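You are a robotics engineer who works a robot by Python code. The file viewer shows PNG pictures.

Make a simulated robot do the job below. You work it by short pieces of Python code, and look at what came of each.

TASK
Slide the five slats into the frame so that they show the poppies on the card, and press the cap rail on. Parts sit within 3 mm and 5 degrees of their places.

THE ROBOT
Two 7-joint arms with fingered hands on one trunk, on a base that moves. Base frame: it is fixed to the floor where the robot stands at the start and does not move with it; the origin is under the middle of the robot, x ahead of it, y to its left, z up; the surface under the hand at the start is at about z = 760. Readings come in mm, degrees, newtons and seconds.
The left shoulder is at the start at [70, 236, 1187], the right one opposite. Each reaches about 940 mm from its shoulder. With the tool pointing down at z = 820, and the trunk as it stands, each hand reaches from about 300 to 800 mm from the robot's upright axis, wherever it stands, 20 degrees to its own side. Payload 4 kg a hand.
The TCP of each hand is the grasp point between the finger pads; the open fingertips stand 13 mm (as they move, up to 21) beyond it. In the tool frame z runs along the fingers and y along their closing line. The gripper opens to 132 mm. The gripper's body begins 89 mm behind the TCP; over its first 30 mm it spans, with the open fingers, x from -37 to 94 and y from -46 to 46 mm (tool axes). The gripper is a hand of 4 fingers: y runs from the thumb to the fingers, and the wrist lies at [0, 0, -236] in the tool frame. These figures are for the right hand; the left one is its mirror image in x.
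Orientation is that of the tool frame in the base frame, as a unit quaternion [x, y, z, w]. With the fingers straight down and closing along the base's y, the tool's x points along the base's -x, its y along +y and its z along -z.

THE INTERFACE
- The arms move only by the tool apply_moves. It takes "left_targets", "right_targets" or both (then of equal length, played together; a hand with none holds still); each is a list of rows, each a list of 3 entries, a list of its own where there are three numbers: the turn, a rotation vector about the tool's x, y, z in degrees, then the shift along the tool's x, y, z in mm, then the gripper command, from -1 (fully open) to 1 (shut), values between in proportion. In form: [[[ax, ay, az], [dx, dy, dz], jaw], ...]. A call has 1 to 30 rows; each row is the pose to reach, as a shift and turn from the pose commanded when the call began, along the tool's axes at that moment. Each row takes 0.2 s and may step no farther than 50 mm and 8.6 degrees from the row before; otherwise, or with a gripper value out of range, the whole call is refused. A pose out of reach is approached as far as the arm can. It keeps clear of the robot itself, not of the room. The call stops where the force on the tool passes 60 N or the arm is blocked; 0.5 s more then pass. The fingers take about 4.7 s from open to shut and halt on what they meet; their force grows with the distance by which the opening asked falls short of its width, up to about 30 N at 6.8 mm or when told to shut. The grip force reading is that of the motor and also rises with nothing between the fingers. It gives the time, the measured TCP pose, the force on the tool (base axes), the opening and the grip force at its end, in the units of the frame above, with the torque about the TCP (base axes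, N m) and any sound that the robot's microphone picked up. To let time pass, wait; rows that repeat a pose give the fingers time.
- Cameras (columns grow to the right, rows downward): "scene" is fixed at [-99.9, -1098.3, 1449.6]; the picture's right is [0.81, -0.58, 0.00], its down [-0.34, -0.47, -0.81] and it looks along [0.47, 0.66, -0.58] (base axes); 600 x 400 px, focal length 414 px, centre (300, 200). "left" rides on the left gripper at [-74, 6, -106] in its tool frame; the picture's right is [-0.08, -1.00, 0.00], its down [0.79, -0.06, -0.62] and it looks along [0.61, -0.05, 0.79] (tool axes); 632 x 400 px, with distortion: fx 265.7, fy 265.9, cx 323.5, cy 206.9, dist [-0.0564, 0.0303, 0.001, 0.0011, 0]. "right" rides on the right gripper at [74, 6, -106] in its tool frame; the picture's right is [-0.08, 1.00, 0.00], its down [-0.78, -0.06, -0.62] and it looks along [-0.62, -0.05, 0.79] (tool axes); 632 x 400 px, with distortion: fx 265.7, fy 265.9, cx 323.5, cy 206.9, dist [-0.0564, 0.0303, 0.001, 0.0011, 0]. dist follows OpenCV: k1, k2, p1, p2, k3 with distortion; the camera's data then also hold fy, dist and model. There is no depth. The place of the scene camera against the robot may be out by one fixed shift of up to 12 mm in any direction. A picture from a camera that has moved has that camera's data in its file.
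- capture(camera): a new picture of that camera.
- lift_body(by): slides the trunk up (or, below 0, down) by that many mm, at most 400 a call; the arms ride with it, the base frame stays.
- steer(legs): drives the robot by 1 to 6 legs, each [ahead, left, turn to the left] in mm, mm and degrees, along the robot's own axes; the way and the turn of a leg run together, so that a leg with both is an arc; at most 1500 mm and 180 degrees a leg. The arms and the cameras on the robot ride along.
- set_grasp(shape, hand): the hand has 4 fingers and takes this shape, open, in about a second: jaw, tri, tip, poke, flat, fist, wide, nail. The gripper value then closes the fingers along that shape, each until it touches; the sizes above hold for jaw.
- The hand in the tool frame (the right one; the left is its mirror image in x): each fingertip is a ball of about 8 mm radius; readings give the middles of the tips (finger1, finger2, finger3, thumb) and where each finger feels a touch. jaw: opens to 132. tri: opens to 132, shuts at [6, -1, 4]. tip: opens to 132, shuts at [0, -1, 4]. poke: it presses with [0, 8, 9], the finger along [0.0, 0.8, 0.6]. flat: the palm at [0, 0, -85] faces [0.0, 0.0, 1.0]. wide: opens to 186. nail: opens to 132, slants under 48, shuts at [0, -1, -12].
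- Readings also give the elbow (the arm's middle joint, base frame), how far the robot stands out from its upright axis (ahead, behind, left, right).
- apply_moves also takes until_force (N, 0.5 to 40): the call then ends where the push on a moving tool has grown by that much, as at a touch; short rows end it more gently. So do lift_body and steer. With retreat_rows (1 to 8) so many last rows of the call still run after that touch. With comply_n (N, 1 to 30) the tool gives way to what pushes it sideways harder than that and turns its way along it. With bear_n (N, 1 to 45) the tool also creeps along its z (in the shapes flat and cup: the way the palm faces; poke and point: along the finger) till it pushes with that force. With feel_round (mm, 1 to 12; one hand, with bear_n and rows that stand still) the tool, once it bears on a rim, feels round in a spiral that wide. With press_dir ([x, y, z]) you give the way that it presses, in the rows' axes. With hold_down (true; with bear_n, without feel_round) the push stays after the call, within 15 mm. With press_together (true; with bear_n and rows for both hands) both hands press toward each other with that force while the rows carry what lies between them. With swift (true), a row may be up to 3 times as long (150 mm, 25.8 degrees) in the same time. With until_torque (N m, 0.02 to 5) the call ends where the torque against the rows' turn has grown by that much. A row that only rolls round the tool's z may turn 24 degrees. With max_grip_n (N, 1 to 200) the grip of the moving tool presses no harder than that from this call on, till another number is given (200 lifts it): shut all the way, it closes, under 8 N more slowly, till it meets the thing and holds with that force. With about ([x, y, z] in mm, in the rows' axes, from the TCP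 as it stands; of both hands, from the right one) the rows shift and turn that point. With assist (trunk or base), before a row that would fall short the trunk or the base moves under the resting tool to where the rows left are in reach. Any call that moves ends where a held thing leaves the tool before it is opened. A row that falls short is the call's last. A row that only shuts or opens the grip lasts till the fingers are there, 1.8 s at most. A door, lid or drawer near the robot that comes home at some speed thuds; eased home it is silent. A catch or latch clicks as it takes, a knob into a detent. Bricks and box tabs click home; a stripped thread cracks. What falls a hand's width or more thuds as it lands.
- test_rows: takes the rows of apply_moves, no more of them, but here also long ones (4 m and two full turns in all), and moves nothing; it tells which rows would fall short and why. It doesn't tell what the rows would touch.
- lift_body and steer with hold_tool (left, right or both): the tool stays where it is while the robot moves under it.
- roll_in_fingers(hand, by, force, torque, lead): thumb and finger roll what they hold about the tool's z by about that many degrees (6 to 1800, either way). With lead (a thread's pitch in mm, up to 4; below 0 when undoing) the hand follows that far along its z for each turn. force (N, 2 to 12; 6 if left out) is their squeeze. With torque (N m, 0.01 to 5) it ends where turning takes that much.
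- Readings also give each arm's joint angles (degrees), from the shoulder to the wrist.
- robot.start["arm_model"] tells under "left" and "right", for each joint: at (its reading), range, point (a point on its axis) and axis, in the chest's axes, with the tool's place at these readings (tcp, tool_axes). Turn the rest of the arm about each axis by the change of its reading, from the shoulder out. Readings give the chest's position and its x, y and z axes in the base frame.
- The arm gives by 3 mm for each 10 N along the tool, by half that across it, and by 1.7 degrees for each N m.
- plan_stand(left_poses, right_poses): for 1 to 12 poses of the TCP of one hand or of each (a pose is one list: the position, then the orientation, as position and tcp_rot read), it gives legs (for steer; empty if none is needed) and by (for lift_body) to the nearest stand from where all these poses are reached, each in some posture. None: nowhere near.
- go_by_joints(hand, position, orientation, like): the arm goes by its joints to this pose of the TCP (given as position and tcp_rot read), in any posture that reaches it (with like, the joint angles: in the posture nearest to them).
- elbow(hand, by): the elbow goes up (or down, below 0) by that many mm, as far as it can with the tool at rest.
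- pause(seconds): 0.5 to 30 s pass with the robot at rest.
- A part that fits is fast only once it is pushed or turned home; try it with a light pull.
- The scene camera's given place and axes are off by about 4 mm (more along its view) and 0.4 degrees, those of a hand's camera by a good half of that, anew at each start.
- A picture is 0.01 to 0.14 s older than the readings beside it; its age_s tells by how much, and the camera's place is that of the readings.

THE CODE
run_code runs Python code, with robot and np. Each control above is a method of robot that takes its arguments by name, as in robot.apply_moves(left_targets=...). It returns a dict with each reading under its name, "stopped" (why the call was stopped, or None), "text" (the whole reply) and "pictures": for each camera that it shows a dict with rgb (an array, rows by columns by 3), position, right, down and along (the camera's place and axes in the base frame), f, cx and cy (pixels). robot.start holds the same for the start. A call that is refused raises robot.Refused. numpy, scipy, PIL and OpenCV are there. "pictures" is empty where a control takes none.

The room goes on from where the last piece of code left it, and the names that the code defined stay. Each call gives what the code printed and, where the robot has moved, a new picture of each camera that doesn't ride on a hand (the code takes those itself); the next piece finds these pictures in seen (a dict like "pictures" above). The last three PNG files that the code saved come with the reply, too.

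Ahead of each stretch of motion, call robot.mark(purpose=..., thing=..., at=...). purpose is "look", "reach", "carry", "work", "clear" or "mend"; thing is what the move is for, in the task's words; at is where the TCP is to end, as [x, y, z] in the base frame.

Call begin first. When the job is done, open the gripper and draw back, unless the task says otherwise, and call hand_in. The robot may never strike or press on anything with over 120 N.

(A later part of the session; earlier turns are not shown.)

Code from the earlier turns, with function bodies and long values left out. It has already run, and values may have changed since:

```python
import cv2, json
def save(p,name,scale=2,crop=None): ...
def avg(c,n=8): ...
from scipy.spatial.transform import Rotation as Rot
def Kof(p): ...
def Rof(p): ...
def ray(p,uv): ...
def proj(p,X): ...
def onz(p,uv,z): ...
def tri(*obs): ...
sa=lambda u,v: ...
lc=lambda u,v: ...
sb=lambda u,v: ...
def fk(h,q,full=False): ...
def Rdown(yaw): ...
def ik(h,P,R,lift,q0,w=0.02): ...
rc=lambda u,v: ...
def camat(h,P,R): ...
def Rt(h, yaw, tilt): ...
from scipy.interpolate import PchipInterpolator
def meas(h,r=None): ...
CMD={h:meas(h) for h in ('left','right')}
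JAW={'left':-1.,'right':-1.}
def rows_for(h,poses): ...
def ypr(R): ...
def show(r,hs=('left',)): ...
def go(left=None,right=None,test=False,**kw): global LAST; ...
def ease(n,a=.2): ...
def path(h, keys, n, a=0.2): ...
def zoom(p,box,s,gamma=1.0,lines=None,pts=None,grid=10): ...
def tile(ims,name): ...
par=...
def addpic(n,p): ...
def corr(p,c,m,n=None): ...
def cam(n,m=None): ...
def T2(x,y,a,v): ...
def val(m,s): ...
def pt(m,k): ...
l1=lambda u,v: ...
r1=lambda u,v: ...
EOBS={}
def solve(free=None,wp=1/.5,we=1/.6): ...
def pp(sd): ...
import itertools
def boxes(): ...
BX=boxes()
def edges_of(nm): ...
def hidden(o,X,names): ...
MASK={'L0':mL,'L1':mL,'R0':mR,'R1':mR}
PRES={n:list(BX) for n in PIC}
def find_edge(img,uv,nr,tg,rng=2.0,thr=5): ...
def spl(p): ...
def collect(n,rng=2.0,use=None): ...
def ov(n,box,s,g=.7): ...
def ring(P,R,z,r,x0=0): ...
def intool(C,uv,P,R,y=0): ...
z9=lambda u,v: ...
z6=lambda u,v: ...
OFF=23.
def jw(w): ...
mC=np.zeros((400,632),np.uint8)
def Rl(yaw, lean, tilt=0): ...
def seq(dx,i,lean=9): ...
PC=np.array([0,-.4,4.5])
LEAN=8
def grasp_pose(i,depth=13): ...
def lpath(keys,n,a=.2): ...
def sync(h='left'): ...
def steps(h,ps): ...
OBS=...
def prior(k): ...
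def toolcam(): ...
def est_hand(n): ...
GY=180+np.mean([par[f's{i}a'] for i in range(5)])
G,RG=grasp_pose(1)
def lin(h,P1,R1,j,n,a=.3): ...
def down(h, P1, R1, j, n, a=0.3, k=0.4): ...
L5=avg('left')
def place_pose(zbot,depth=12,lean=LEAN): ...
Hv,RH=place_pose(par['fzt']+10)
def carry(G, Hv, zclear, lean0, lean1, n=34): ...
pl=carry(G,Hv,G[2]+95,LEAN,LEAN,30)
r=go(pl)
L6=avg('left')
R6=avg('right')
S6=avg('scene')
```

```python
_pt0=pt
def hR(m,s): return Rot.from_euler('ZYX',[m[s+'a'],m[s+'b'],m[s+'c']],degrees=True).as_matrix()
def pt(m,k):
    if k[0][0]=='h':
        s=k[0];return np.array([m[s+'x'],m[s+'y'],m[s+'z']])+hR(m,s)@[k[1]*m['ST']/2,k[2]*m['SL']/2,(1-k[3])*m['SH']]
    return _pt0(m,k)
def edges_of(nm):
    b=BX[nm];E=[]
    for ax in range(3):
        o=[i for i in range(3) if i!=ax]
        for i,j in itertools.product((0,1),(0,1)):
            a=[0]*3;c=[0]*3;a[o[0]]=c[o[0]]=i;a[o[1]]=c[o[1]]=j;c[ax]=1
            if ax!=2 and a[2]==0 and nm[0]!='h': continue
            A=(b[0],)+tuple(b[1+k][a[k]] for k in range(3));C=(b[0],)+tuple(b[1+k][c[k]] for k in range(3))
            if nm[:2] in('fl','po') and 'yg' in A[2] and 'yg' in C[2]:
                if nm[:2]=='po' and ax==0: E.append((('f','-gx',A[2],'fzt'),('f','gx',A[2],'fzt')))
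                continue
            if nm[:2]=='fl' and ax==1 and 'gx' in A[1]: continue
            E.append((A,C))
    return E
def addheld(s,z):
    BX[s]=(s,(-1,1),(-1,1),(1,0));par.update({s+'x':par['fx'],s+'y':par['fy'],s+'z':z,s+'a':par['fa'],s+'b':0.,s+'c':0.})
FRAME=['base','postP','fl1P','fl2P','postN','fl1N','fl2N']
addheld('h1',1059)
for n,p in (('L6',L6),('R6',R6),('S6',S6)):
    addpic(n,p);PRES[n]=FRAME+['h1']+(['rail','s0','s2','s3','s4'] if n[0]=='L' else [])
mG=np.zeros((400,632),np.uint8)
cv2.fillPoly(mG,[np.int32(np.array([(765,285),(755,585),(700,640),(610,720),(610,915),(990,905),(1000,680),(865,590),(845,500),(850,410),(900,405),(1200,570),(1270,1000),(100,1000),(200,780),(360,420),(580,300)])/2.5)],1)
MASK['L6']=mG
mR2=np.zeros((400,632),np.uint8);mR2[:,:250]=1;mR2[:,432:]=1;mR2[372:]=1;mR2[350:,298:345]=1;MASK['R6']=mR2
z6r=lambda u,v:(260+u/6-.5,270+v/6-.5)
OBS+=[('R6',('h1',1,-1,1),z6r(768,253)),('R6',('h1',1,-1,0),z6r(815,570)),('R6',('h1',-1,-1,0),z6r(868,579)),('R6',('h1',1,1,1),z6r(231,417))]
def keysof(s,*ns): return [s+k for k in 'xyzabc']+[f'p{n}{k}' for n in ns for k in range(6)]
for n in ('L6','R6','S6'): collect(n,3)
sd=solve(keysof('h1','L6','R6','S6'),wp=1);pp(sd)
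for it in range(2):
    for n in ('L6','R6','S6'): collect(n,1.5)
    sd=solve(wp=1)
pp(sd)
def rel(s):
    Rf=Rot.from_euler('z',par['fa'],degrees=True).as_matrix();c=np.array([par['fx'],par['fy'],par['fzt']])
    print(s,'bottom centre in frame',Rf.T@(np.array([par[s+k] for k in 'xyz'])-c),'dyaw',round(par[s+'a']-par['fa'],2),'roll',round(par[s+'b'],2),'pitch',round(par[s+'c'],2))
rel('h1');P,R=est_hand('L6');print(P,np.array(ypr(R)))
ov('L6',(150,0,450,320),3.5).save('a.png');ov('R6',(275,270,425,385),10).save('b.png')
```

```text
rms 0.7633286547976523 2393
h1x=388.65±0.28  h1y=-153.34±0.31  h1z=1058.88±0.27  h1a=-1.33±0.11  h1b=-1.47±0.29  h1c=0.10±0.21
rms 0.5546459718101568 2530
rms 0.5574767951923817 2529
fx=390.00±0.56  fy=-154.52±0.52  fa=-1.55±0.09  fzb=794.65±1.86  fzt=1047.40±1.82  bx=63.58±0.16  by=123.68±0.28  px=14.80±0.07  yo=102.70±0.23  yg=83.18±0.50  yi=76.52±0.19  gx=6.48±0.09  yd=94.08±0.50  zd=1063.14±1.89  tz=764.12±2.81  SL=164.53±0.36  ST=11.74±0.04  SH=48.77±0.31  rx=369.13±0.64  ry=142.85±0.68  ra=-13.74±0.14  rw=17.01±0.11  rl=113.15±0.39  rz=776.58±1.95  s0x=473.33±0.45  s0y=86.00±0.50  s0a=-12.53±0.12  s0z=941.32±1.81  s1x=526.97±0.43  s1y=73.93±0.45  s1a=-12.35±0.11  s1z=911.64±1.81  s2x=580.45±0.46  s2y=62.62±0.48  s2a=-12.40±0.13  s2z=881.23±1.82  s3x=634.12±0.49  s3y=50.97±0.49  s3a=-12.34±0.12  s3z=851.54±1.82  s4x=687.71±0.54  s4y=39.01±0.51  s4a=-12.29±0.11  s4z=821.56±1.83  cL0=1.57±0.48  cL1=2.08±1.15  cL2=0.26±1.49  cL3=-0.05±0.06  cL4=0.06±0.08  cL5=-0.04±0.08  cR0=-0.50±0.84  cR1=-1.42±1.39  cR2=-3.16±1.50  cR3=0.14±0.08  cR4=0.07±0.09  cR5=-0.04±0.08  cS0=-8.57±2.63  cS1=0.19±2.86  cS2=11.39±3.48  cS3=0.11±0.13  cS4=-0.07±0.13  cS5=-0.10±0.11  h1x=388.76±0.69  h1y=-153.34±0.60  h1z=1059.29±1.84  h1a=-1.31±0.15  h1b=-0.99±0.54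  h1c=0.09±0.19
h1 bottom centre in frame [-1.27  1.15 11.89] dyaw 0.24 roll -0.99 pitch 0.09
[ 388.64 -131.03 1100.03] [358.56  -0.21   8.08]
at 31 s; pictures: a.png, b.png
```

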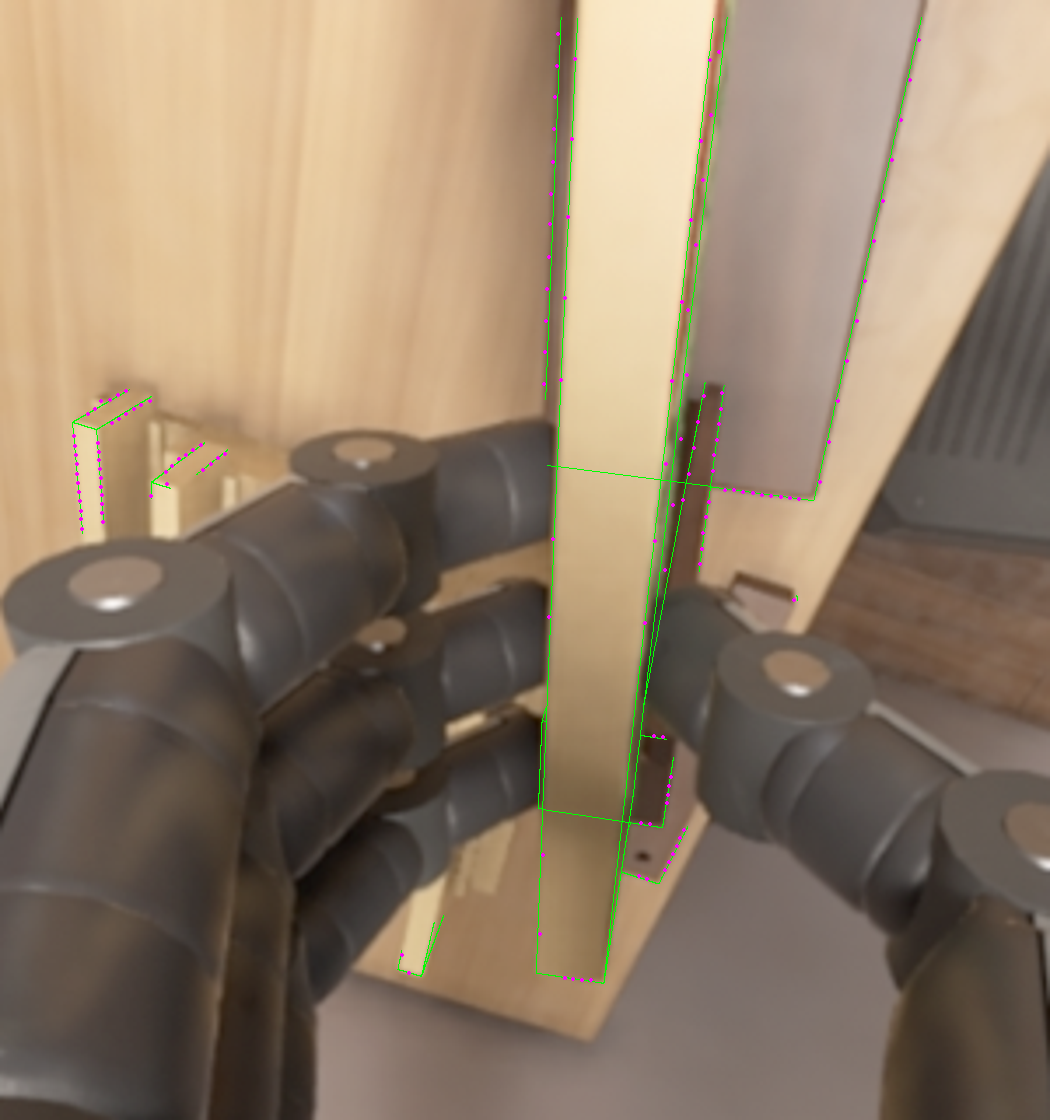

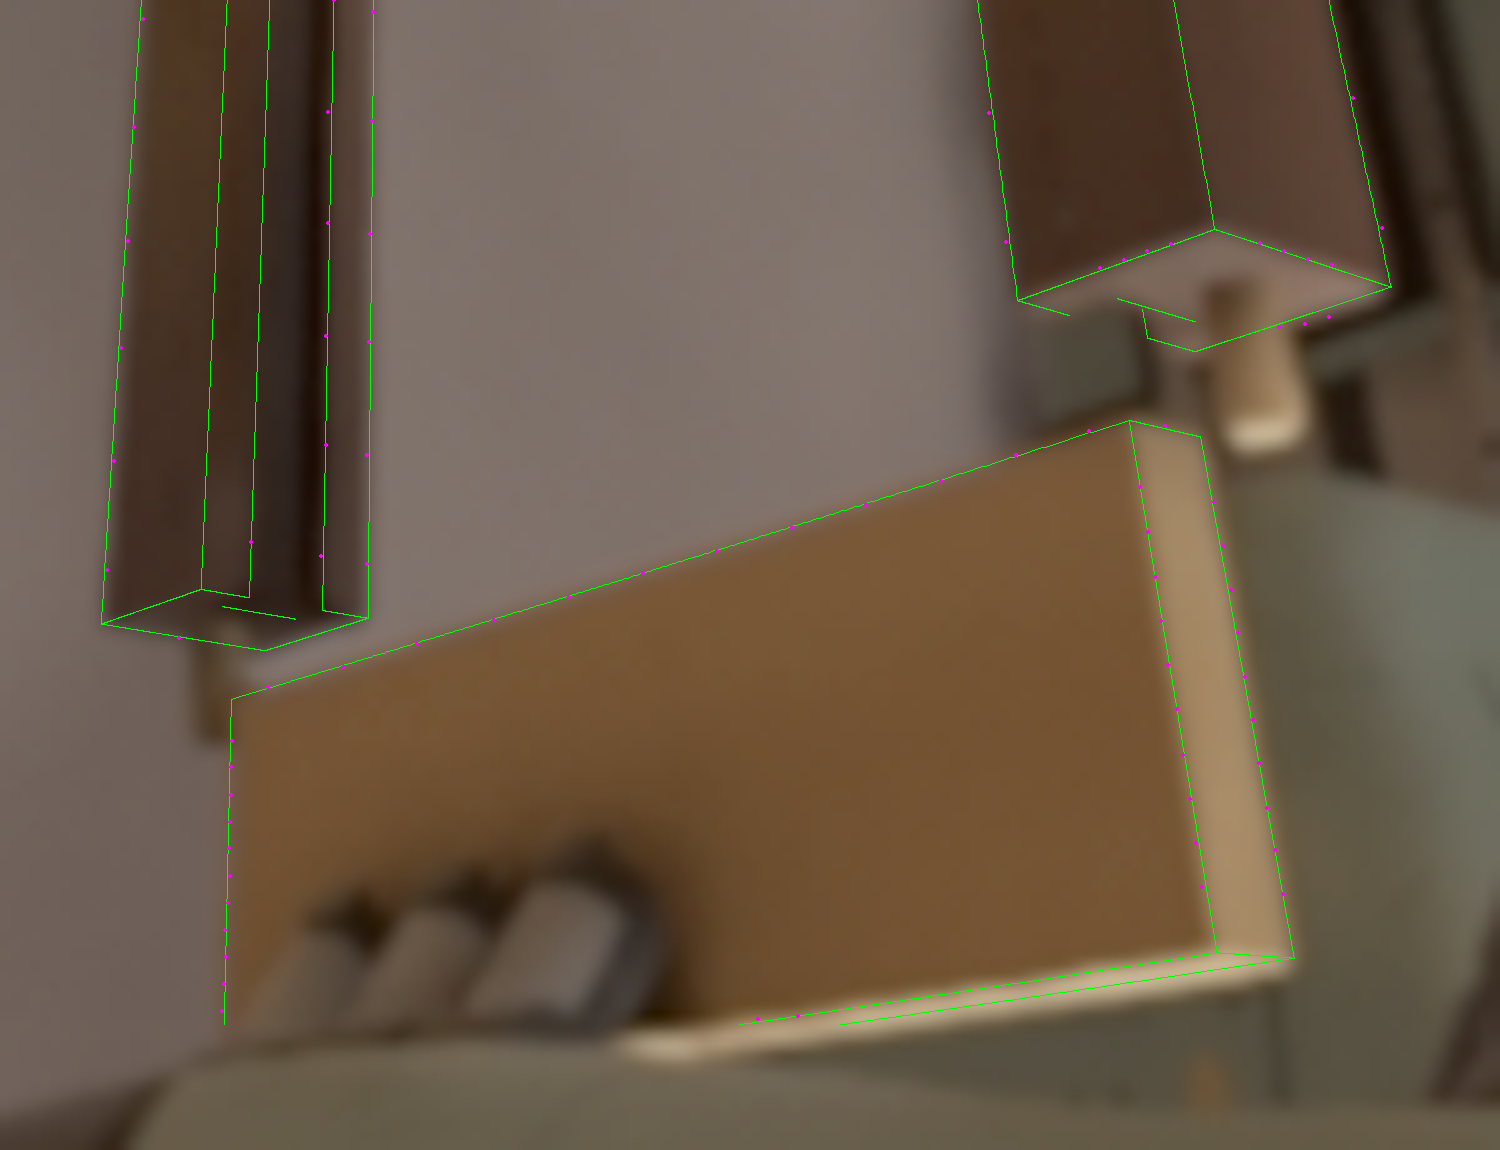

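```python
def aligned(s,Ph,Rh,zbot,kroll=.7):
    m=dict(par);m[s+'b']*=kroll
    Rs=hR(m,s);Ps=np.array([par[s+k] for k in 'xyz']);Rf=Rot.from_euler('z',par['fa'],degrees=True).as_matrix()
    D=Rf@Rs.T;return np.array([par['fx'],par['fy'],zbot])+D@(Ph-Ps),D@Rh
Ph,Rh=est_hand('L6');CMD['left']=(Ph,Rh)
P1,R1_=aligned('h1',Ph,Rh,par['fzt']-125);print(P1,ypr(R1_))
def entry(P1,R1_,n,j=1):
    P0,R0_=CMD['left'];rv=Rot.from_matrix(R0_.T@R1_).as_rotvec();out=[]
    zs=np.r_[P0[2]-np.array([1.5,4,7,11]),np.linspace(P0[2]-11,P1[2],n-3)[1:]]
    for k,z in enumerate(zs):
        u=min(1,(k+1)/2);P=P0+(P1-P0)*u;P[2]=z;out.append((P,R0_@Rot.from_rotvec(rv*u).as_matrix(),j))
    return out
r=go(entry(P1,R1_,29),until_force=5)
L7=avg('left');R7=avg('right');S7=avg('scene')
save(L7,'a.png',2)
tile([zoom(R7,(260,180,440,400),5,.7,grid=0),zoom(S7,(200,0,300,160),7,.7,grid=0)],'b.png')
```

```text
[ 390.46 -132.16  963.11] (np.float64(358.32881133705075), np.float64(-0.3030964623264253), np.float64(7.393191462675888))
t 36.8 stopped: None chest [83.0, -1.8, 1187.8] base [82.5, 2.5, -0.3]
  left [ 392.8 -130.6  964.1] yaw/xz/yz [358.31  -0.21   7.46] F [-0.2, 0.5, -0.1] M [0.01, -0.03, -0.01] w 6.8 gf 19.7 q [138.8, -14.2, -105.6, 115.8, -48.3, 24.5, -137.8]
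  > left_touch: [[-23.4, 5.2, 5.6], [-0.5, 4.3, 4.3], [23.5, 5.3, 3.8], [0.2, -6.9, 3.6]]
  > left joints allow a turn about the tool's z of: [10.0, -320.0]
at 37 s; pictures: scene, a.png, b.png
```

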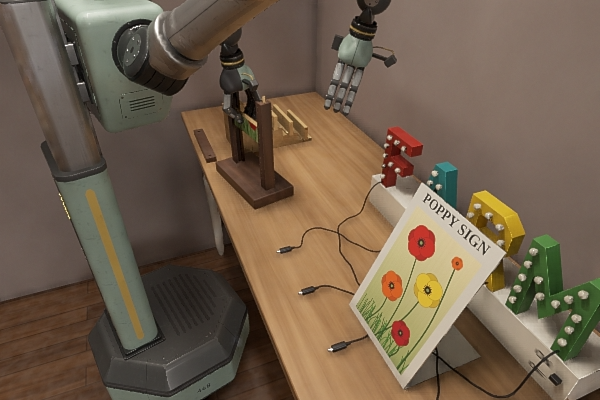

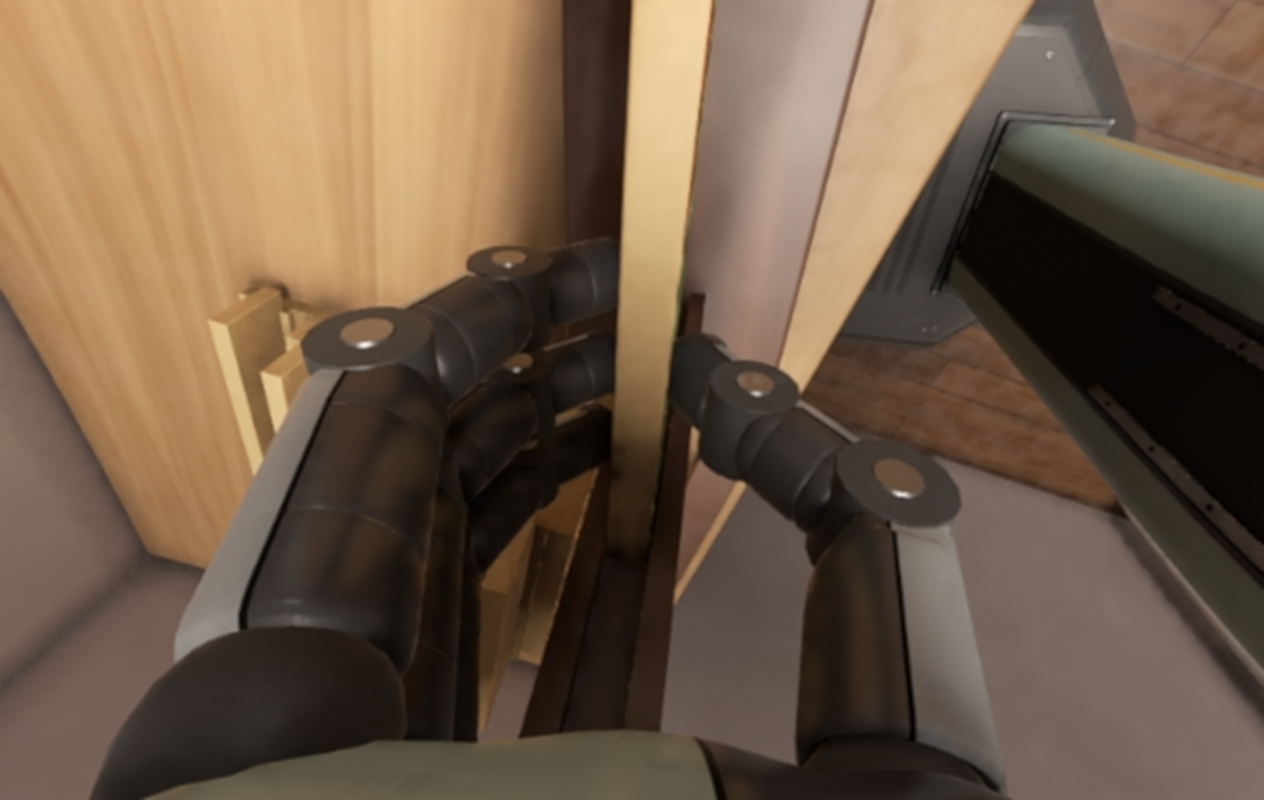

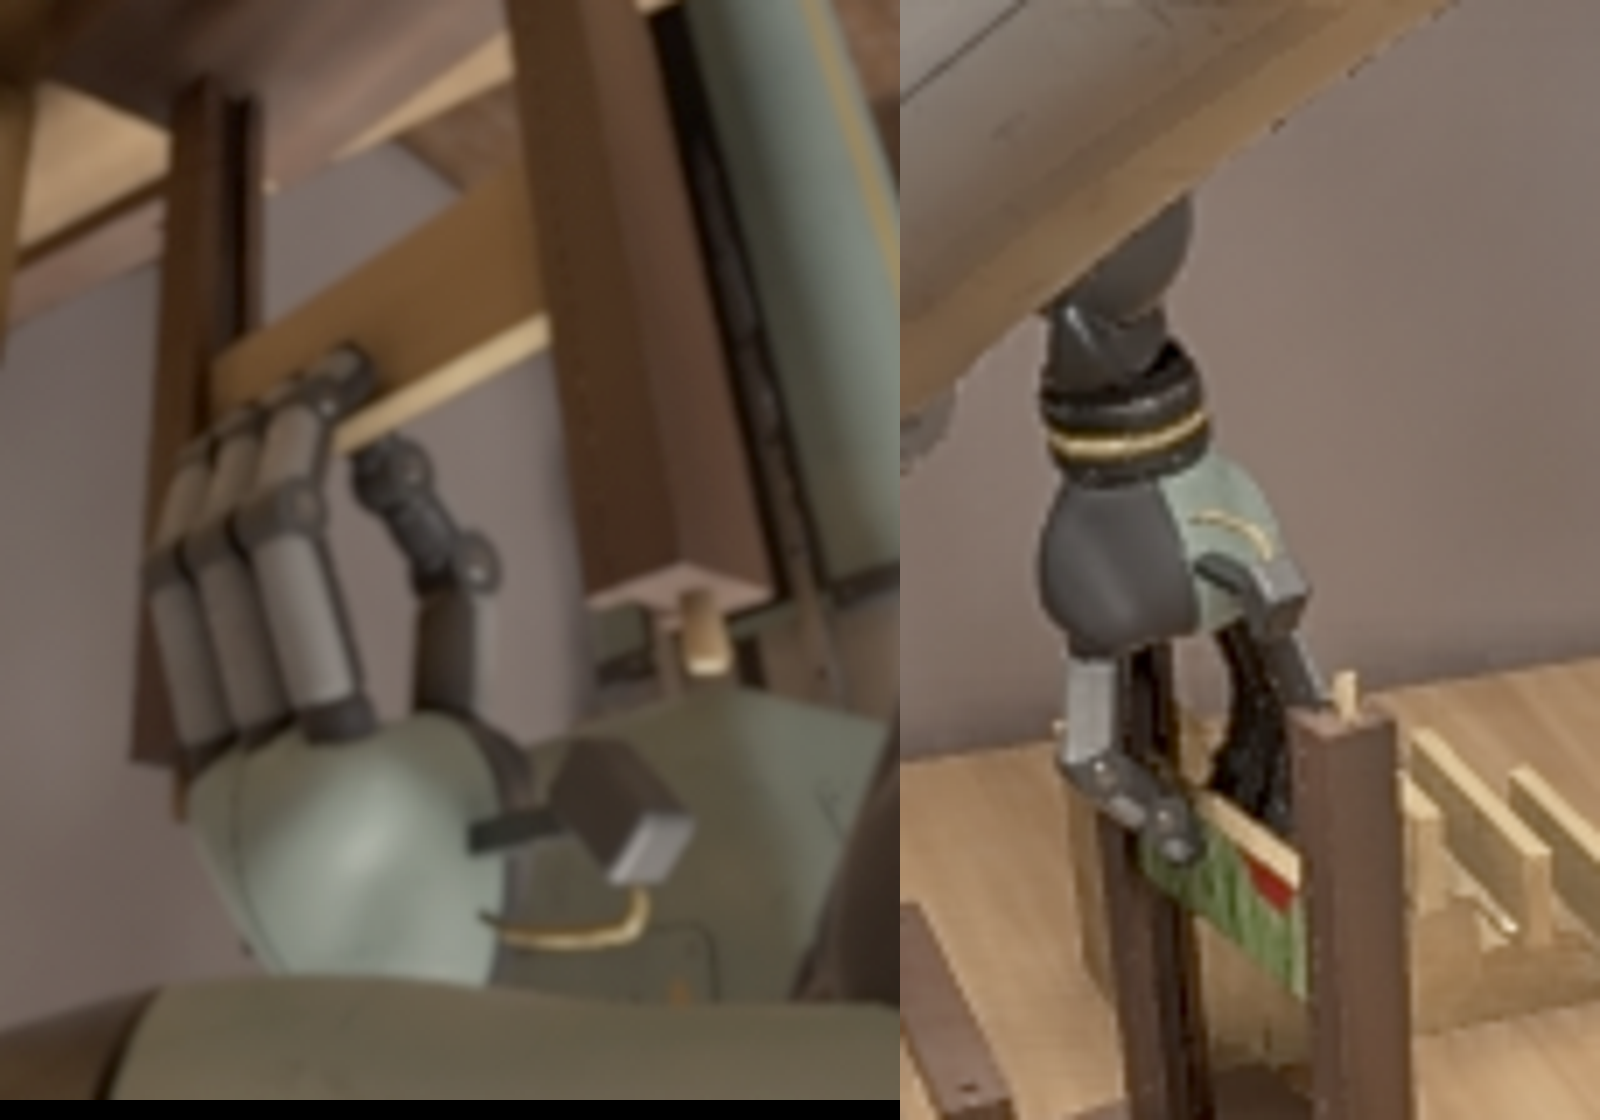

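```python
CR=cam('R6');CS=cam('S6')
zr=lambda u,v:(260+u/5-.5,180+v/5-.5);zs=lambda u,v:(200+(u-900)/7-.5,v/7-.5)
def inframe(X): return Rot.from_euler('z',-par['fa'],degrees=True).apply(np.array(X)-[par['fx'],par['fy'],0])
for a,b in [((694,822),(1272,602)),((645,812),(1308,592))]:
    X,e=tri((CR,zr(*a)),(CS,zs(*b)));print(inframe(X),e,R1_.T@(X-P1))
P2=P1.copy();P2[2]-=(par['fzt']-125-par['fzb'])+4;print(P2)
go(lin('left',P2,R1_,1,28,.02),test=True)
```

```text
[ -16.14  -72.63 1086.71] [0.1, 0.1] [ -95.69    0.24 -124.1 ]
[  -1.37  -71.71 1086.53] [0.3, 0.3] [ -94.72   14.86 -122.02]
[ 390.46 -132.16  831.36]
every row is in reach
left fingertips at the last pose, as now bent (base frame): [[402.0, -155.0, 829.0], [403.0, -132.0, 829.0], [404.0, -109.0, 829.0], [379.0, -131.0, 826.0]]
at 37 s; pictures: scene
```

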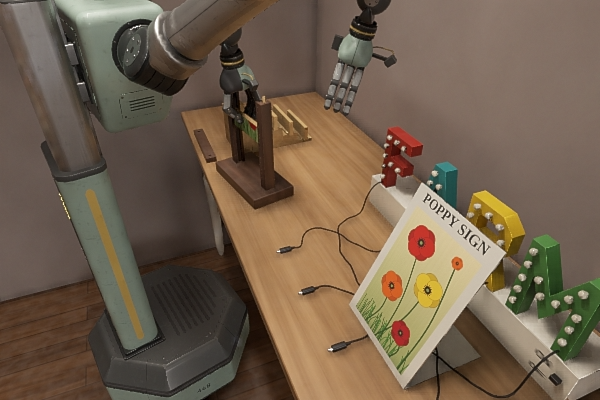

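```python
def slide(P2,R,n=28,j=1):
    P0=CMD['left'][0];zs=np.r_[np.linspace(P0[2],P2[2]+9,n-3)[1:],P2[2]+np.array([6,4,2,0])]
    return [(np.r_[P2[:2],z],R,j) for z in zs]
r=go(slide(P2,R1_,29),until_force=4)
L8=avg('left');R8=avg('right');S8=avg('scene')
save(L8,'a.png',2)
def wire(C,names):
    return [proj(C,np.linspace(pt(par,a),pt(par,b),10)) for nm in names for a,b in edges_of(nm)]
addheld('hT',par['fzb'])
tile([zoom(R8,(250,90,440,400),4,.7,grid=0,lines=wire(CR,['hT','base'])),zoom(S8,(200,30,300,210),7,.7,grid=0)],'b.png')
```

```text
t 42.9 stopped: stopped in row 28 (left hand): the force on the tool changed by as much as was asked; the commanded pose now lies on the row's line, as far along as the tool got chest [82.8, -2.1, 1187.9] base [82.5, 2.5, -0.3]
  left [ 391.9 -131.8  838.2] yaw/xz/yz [358.31  -0.21   7.46] F [-0.4, 0.8, -0.4] M [0.05, 0.05, 0.02] w 7.1 gf 19.8 q [117.0, -21.1, -113.5, 111.6, -55.0, 6.0, -140.8]
  > left_touch: [[-22.5, 5.7, 4.0], [0.4, 4.5, 4.1], [23.0, 4.8, 3.8], [-0.1, -6.4, 3.9]]
  > left joints allow a turn about the tool's z of: [0.0, -320.0]
  > stopped in row 28 (left hand): the force on the tool changed by as much as was asked; the commanded pose now lies on the row's line, as far along as the tool got
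at 43 s; pictures: scene, a.png, b.png
```

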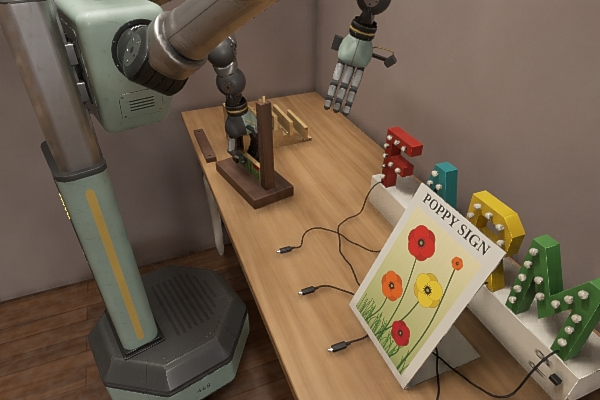

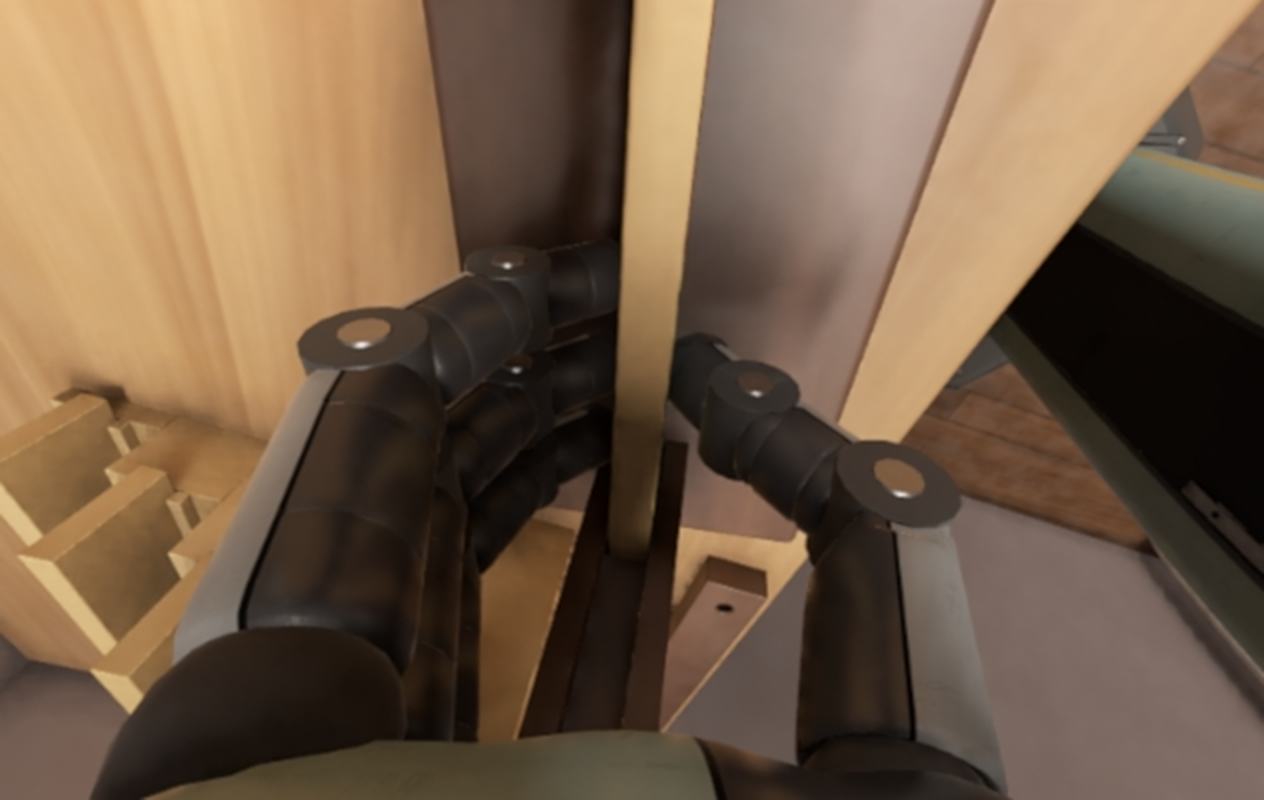

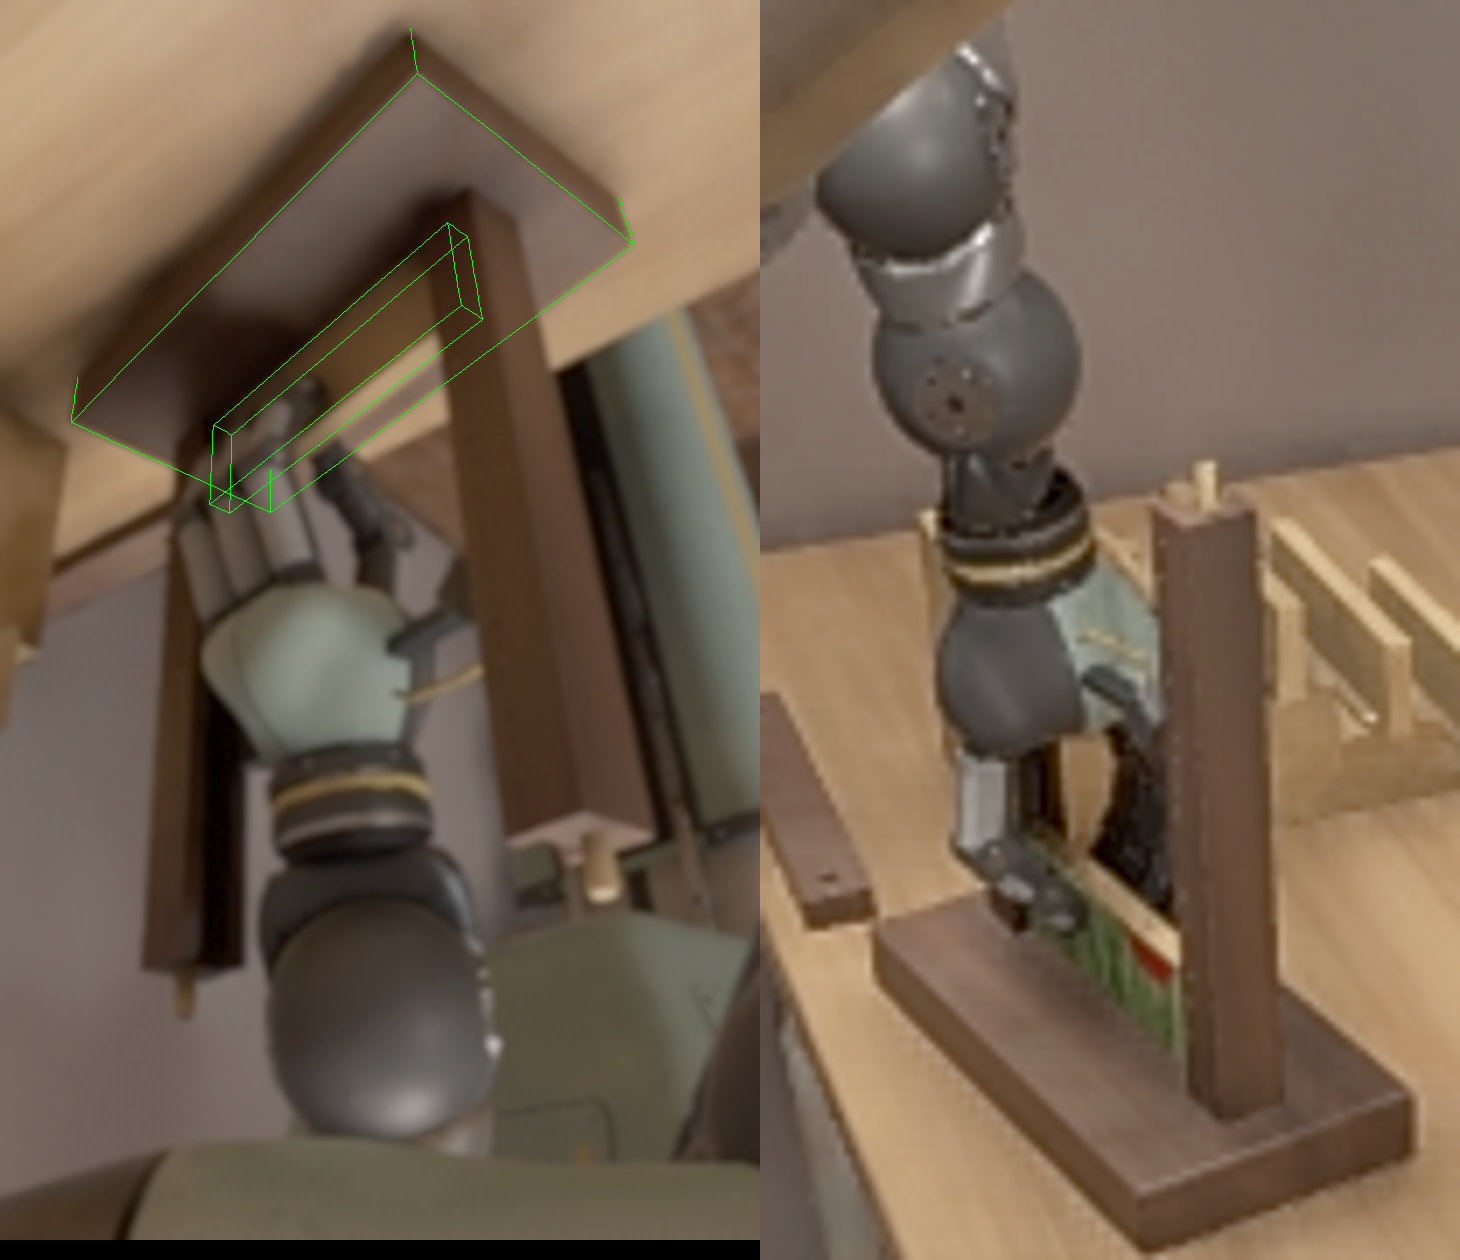

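```python
def hand_spheres():
    S=[]
    def cap(a,b,r,nm,n=5):
        for t in np.linspace(0,1,n):S.append((np.array(a,float)*(1-t)+np.array(b,float)*t,r,nm))
    for x in (-23,0,23):
        cap((x,20,5),(x,36,-9),8,'f');cap((x,36,-9),(x,46,-42),8.5,'f');cap((x,46,-42),(x,28,-88),9,'f')
    cap((0,-21,3),(0,-34,-11),9,'t');cap((0,-34,-11),(0,-53,-41),10.5,'t');cap((0,-53,-41),(0,-30,-88),11,'t')
    for y in (-9,9):S.append((np.array([0,y,-112.]),38,'palm'))
    cap((0,0,-150),(0,0,-200),32,'neck');S.append((np.array([0,0,-236.]),40,'wrist'))
    for y in (-1,7,15):
        for x,z in ((-95.5,-123),(-82,-101),(-83,-132),(-70,-110)):S.append((np.array([x,y,z],float),0,'cam'))
    return S
HS=hand_spheres()
def obb(nm):
    b=BX[nm];c0=pt(par,(b[0],b[1][0],b[2][0],b[3][0]))
    A=np.array([pt(par,(b[0],b[1][1],b[2][0],b[3][0]))-c0,pt(par,(b[0],b[1][0],b[2][1],b[3][0]))-c0,pt(par,(b[0],b[1][0],b[2][0],b[3][1]))-c0]);Ln=np.linalg.norm(A,axis=1)
    return c0,A/Ln[:,None],Ln
def world(slats):
    W={n:obb(n) for n in FRAME+slats}
    Rf=Rot.from_euler('z',par['fa'],degrees=True).as_matrix()
    for sg in (1,-1):W[f'dowel{sg}']=(pt(par,('f',-4,sg*par['yd']-4,'fzt')),Rf.T,np.array([8,8,16.]))
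    Rr=Rot.from_euler('z',GY-180,degrees=True).as_matrix()
    for i in range(5):W[f'step{i}']=(T2(par[f's{i}x'],par[f's{i}y'],GY-180,[-27.5,-70,760]),Rr.T,np.array([55,140,par[f's{i}z']-49-760]))
    return W
def clear(ps,slats,extra=[]):
    W=world(slats);S=HS+extra;C=np.array([s[0] for s in S]);r=np.array([s[1] for s in S]);best={}
    q=[CMD['left']]+[p[:2] for p in ps]
    for k,(a,b) in enumerate(zip(q,q[1:])):
        rv=Rot.from_matrix(a[1].T@b[1]).as_rotvec()
        for t in (.25,.5,.75,1):
            X=a[0]+(b[0]-a[0])*t+C@(a[1]@Rot.from_rotvec(rv*t).as_matrix()).T
            for n,(c0,A,Ln) in W.items():
                u=(X-c0)@A.T;d=np.linalg.norm(np.maximum(np.maximum(-u,u-Ln),0),axis=1)-r;i=d.argmin()
                if n not in best or d[i]<best[n][0]:best[n]=(round(float(d[i]),1),k+1,S[i][2])
    print({n:v for n,v in best.items() if v[0]<25})
def resample(P,yaw,lean,jaw,vmax,wmax=8.3,acc=12.,n=None):
    # dense path -> rows, within the speed (mm a row, may vary along the path) and turn limits, eased at both ends
    d=np.linalg.norm(np.diff(P,axis=0),axis=1);w=np.hypot(np.diff(yaw),np.diff(lean));ds=np.hypot(d,w*3)+1e-9
    vm=np.broadcast_to(vmax,len(P))[1:];v=np.minimum(vm*ds/(d+1e-9),wmax*ds/(w+1e-9));v=np.r_[0,v];v[-1]=0
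    for i in range(1,len(v)):v[i]=min(v[i],np.sqrt(v[i-1]**2+2*acc*ds[i-1]))
    for i in range(len(v)-2,-1,-1):v[i]=min(v[i],np.sqrt(v[i+1]**2+2*acc*ds[i]))
    T=np.r_[0,np.cumsum(2*ds/(v[1:]+v[:-1]))];n=n or int(np.ceil(T[-1]));ts=np.arange(1,n+1)/n*T[-1]
    g=lambda a,t:np.interp(t,T,np.broadcast_to(a,len(P)))
    return [(np.array([g(P[:,k],t) for k in range(3)]),Rl(g(yaw,t),g(lean,t)),g(jaw,t)) for t in ts]
def curve(pts,rad=25):
    pts=np.array(pts,float);L=np.r_[0,np.cumsum(np.linalg.norm(np.diff(pts,axis=0),axis=1))];s=np.linspace(0,L[-1],int(L[-1])+1)
    P=np.stack([np.interp(s,L,pts[:,k]) for k in range(3)],1)
    E=np.vstack([2*P[0]-P[rad:0:-1],P,2*P[-1]-P[-2:-rad-2:-1]]);k=np.ones(2*rad+1)/(2*rad+1)
    return np.stack([np.convolve(E[:,i],k,'valid') for i in range(3)],1),s,L
def ramp(s,a,b,e=.12):
    v=np.clip(np.minimum(s-a,b-s)/(e*(b-a)),0,1);return np.cumsum(v)/v.sum()
def keepR(ps,k):
    # keep the small tilt that the hand has now over the first k rows, and let it fade after
    R0_=CMD['left'][1];y,_,l=ypr(R0_);rv=Rot.from_matrix(Rl(y,l).T@R0_).as_rotvec()
    return [(P,R@Rot.from_rotvec(rv*np.clip(1-(i-k)/8,0,1)).as_matrix(),j) for i,(P,R,j) in enumerate(ps)]
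NF=np.array([np.cos(np.radians(par['fa'])),np.sin(np.radians(par['fa'])),0]);Z=np.array([0,0,1.])
CMD['left']=(np.r_[P2[:2],837.],R1_)
G,RG=grasp_pose(4);P0=CMD['left'][0];y0,_,l0=ypr(R1_);y0-=360
Pp,s,L=curve([P0,P0+Z*42,P0+NF*90+Z*95,[G[0]-45,G[1]-60,925],G+Z*75,G+Z*40],20)
u=ramp(s,L[2]-20,L[4]+8)
pl=keepR([(P0,Rl(y0,l0),jw(23))]+resample(Pp,y0+(GY-y0)*u,l0+(LEAN-l0)*u,jw(23),28,8.5,14),8)
print(len(pl),steps('left',pl));clear(pl,['s0','s2','s3','s4','hT'])
for P,R,_ in pl: print(P.round(0),round(ypr(R)[0]),end='; ')
go(pl[:30],test=True)
```

```text
29 (np.float64(27.760010553882122), np.float64(8.453395616839456))
{'postP': (22.2, 5, 'palm'), 'fl1P': (15.5, 5, 'palm'), 'fl2P': (15.5, 4, 'palm'), 'postN': (10.7, 4, 'cam'), 'fl1N': (4.0, 4, 'cam'), 'fl2N': (4.1, 4, 'cam'), 's3': (12.9, 29, 'f'), 's4': (20.5, 29, 't'), 'hT': (5.6, 3, 't')}
[ 390. -132.  837.] 358; [ 390. -132.  844.] 358; [ 391. -132.  865.] 358; [ 405. -133.  887.] 358; [ 429. -133.  902.] 358; [ 453. -134.  916.] 358; [ 477. -133.  928.] 1; [ 492. -127.  931.] 9; [ 503. -121.  931.] 18; [ 515. -115.  930.] 26; [ 526. -108.  930.] 35; [ 537. -102.  929.] 43; [548. -96. 929.] 51; [559. -89. 929.] 60; [570. -83. 928.] 68; [581. -76. 928.] 77; [593. -70. 927.] 85; [604. -63. 927.] 94; [615. -57. 926.] 102; [626. -50. 925.] 110; [636. -43. 923.] 119; [644. -35. 919.] 127; [651. -26. 914.] 136; [658. -17. 908.] 144; [665.  -7. 903.] 153; [673.   3. 897.] 161; [682.  15. 880.] 168; [683.  16. 860.] 168; [683.  16. 853.] 168; every row is in reach
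left fingertips at the last pose, as now bent (base frame): [[680.0, 42.0, 852.0], [675.0, 19.0, 851.0], [670.0, -3.0, 851.0], [698.0, 14.0, 849.0]]
at 43 s; pictures: scene
```

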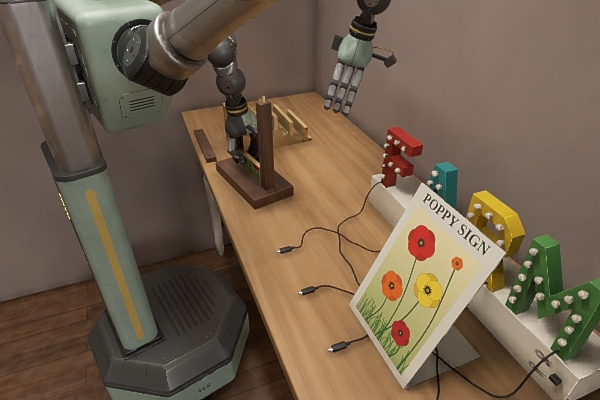

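```python
robot.mark(purpose='reach',thing='second slat from the bottom',at=G.round(1).tolist())
r=go([pl[0]]+pl)
def locate(n,present,mask,free=[]):
    p=avg('left');addpic(n,p);PRES[n]=present;MASK[n]=mask
    ks=[f'p{n}{k}' for k in range(6)]+free
    for rg in (4,2,1.5):
        collect(n,rg);sd=solve(ks,wp=1)
    P,R=est_hand(n);print(n,'est',P,np.array(ypr(R)),'cmd',CMD['left'][0],np.array(ypr(CMD['left'][1])),'dp',np.array([par[k] for k in ks]),'sd',np.array([sd[k] for k in ks]))
    return P,R
Ph,Rh=locate('L9',FRAME+['s0','s2','s3','s4'],MASK['L4'])
ov('L9',(0,0,632,400),2.5).save('a.png')
tile([zoom(avg('right'),(250,90,440,400),4,.7,grid=0,lines=wire(CR,['hT','base'])),zoom(avg('scene'),(200,30,330,210),7,.7,grid=0)],'b.png')
```

```text
t 50.4 stopped: None chest [84.4, -1.4, 1187.1] base [82.5, 2.5, -0.3]
  left [686.4  16.  853.8] yaw/xz/yz [167.72  -0.03   8.08] F [-0.2, -0.7, -0.6] M [-0.02, 0.01, 0.02] w 23.5 gf 0.1 q [101.9, -6.3, -125.6, 53.4, -72.1, 36.9, -43.1]
  > left joints allow a turn about the tool's z of: [150.0, -220.0]
rms 0.6826889619027308 2511
rms 0.5790918307252464 2500
rms 0.5751272389281534 2505
L9 est [685.03  15.56 853.22] [167.81  -0.05   8.07] cmd [683.    16.49 853.07] [167.61   0.     8.  ] dp [-0.52  0.84  0.54  0.03 -0.06  0.02] sd [0.12 0.34 0.25 0.08 0.04 0.04]
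at 50 s; pictures: scene, a.png, b.png
```

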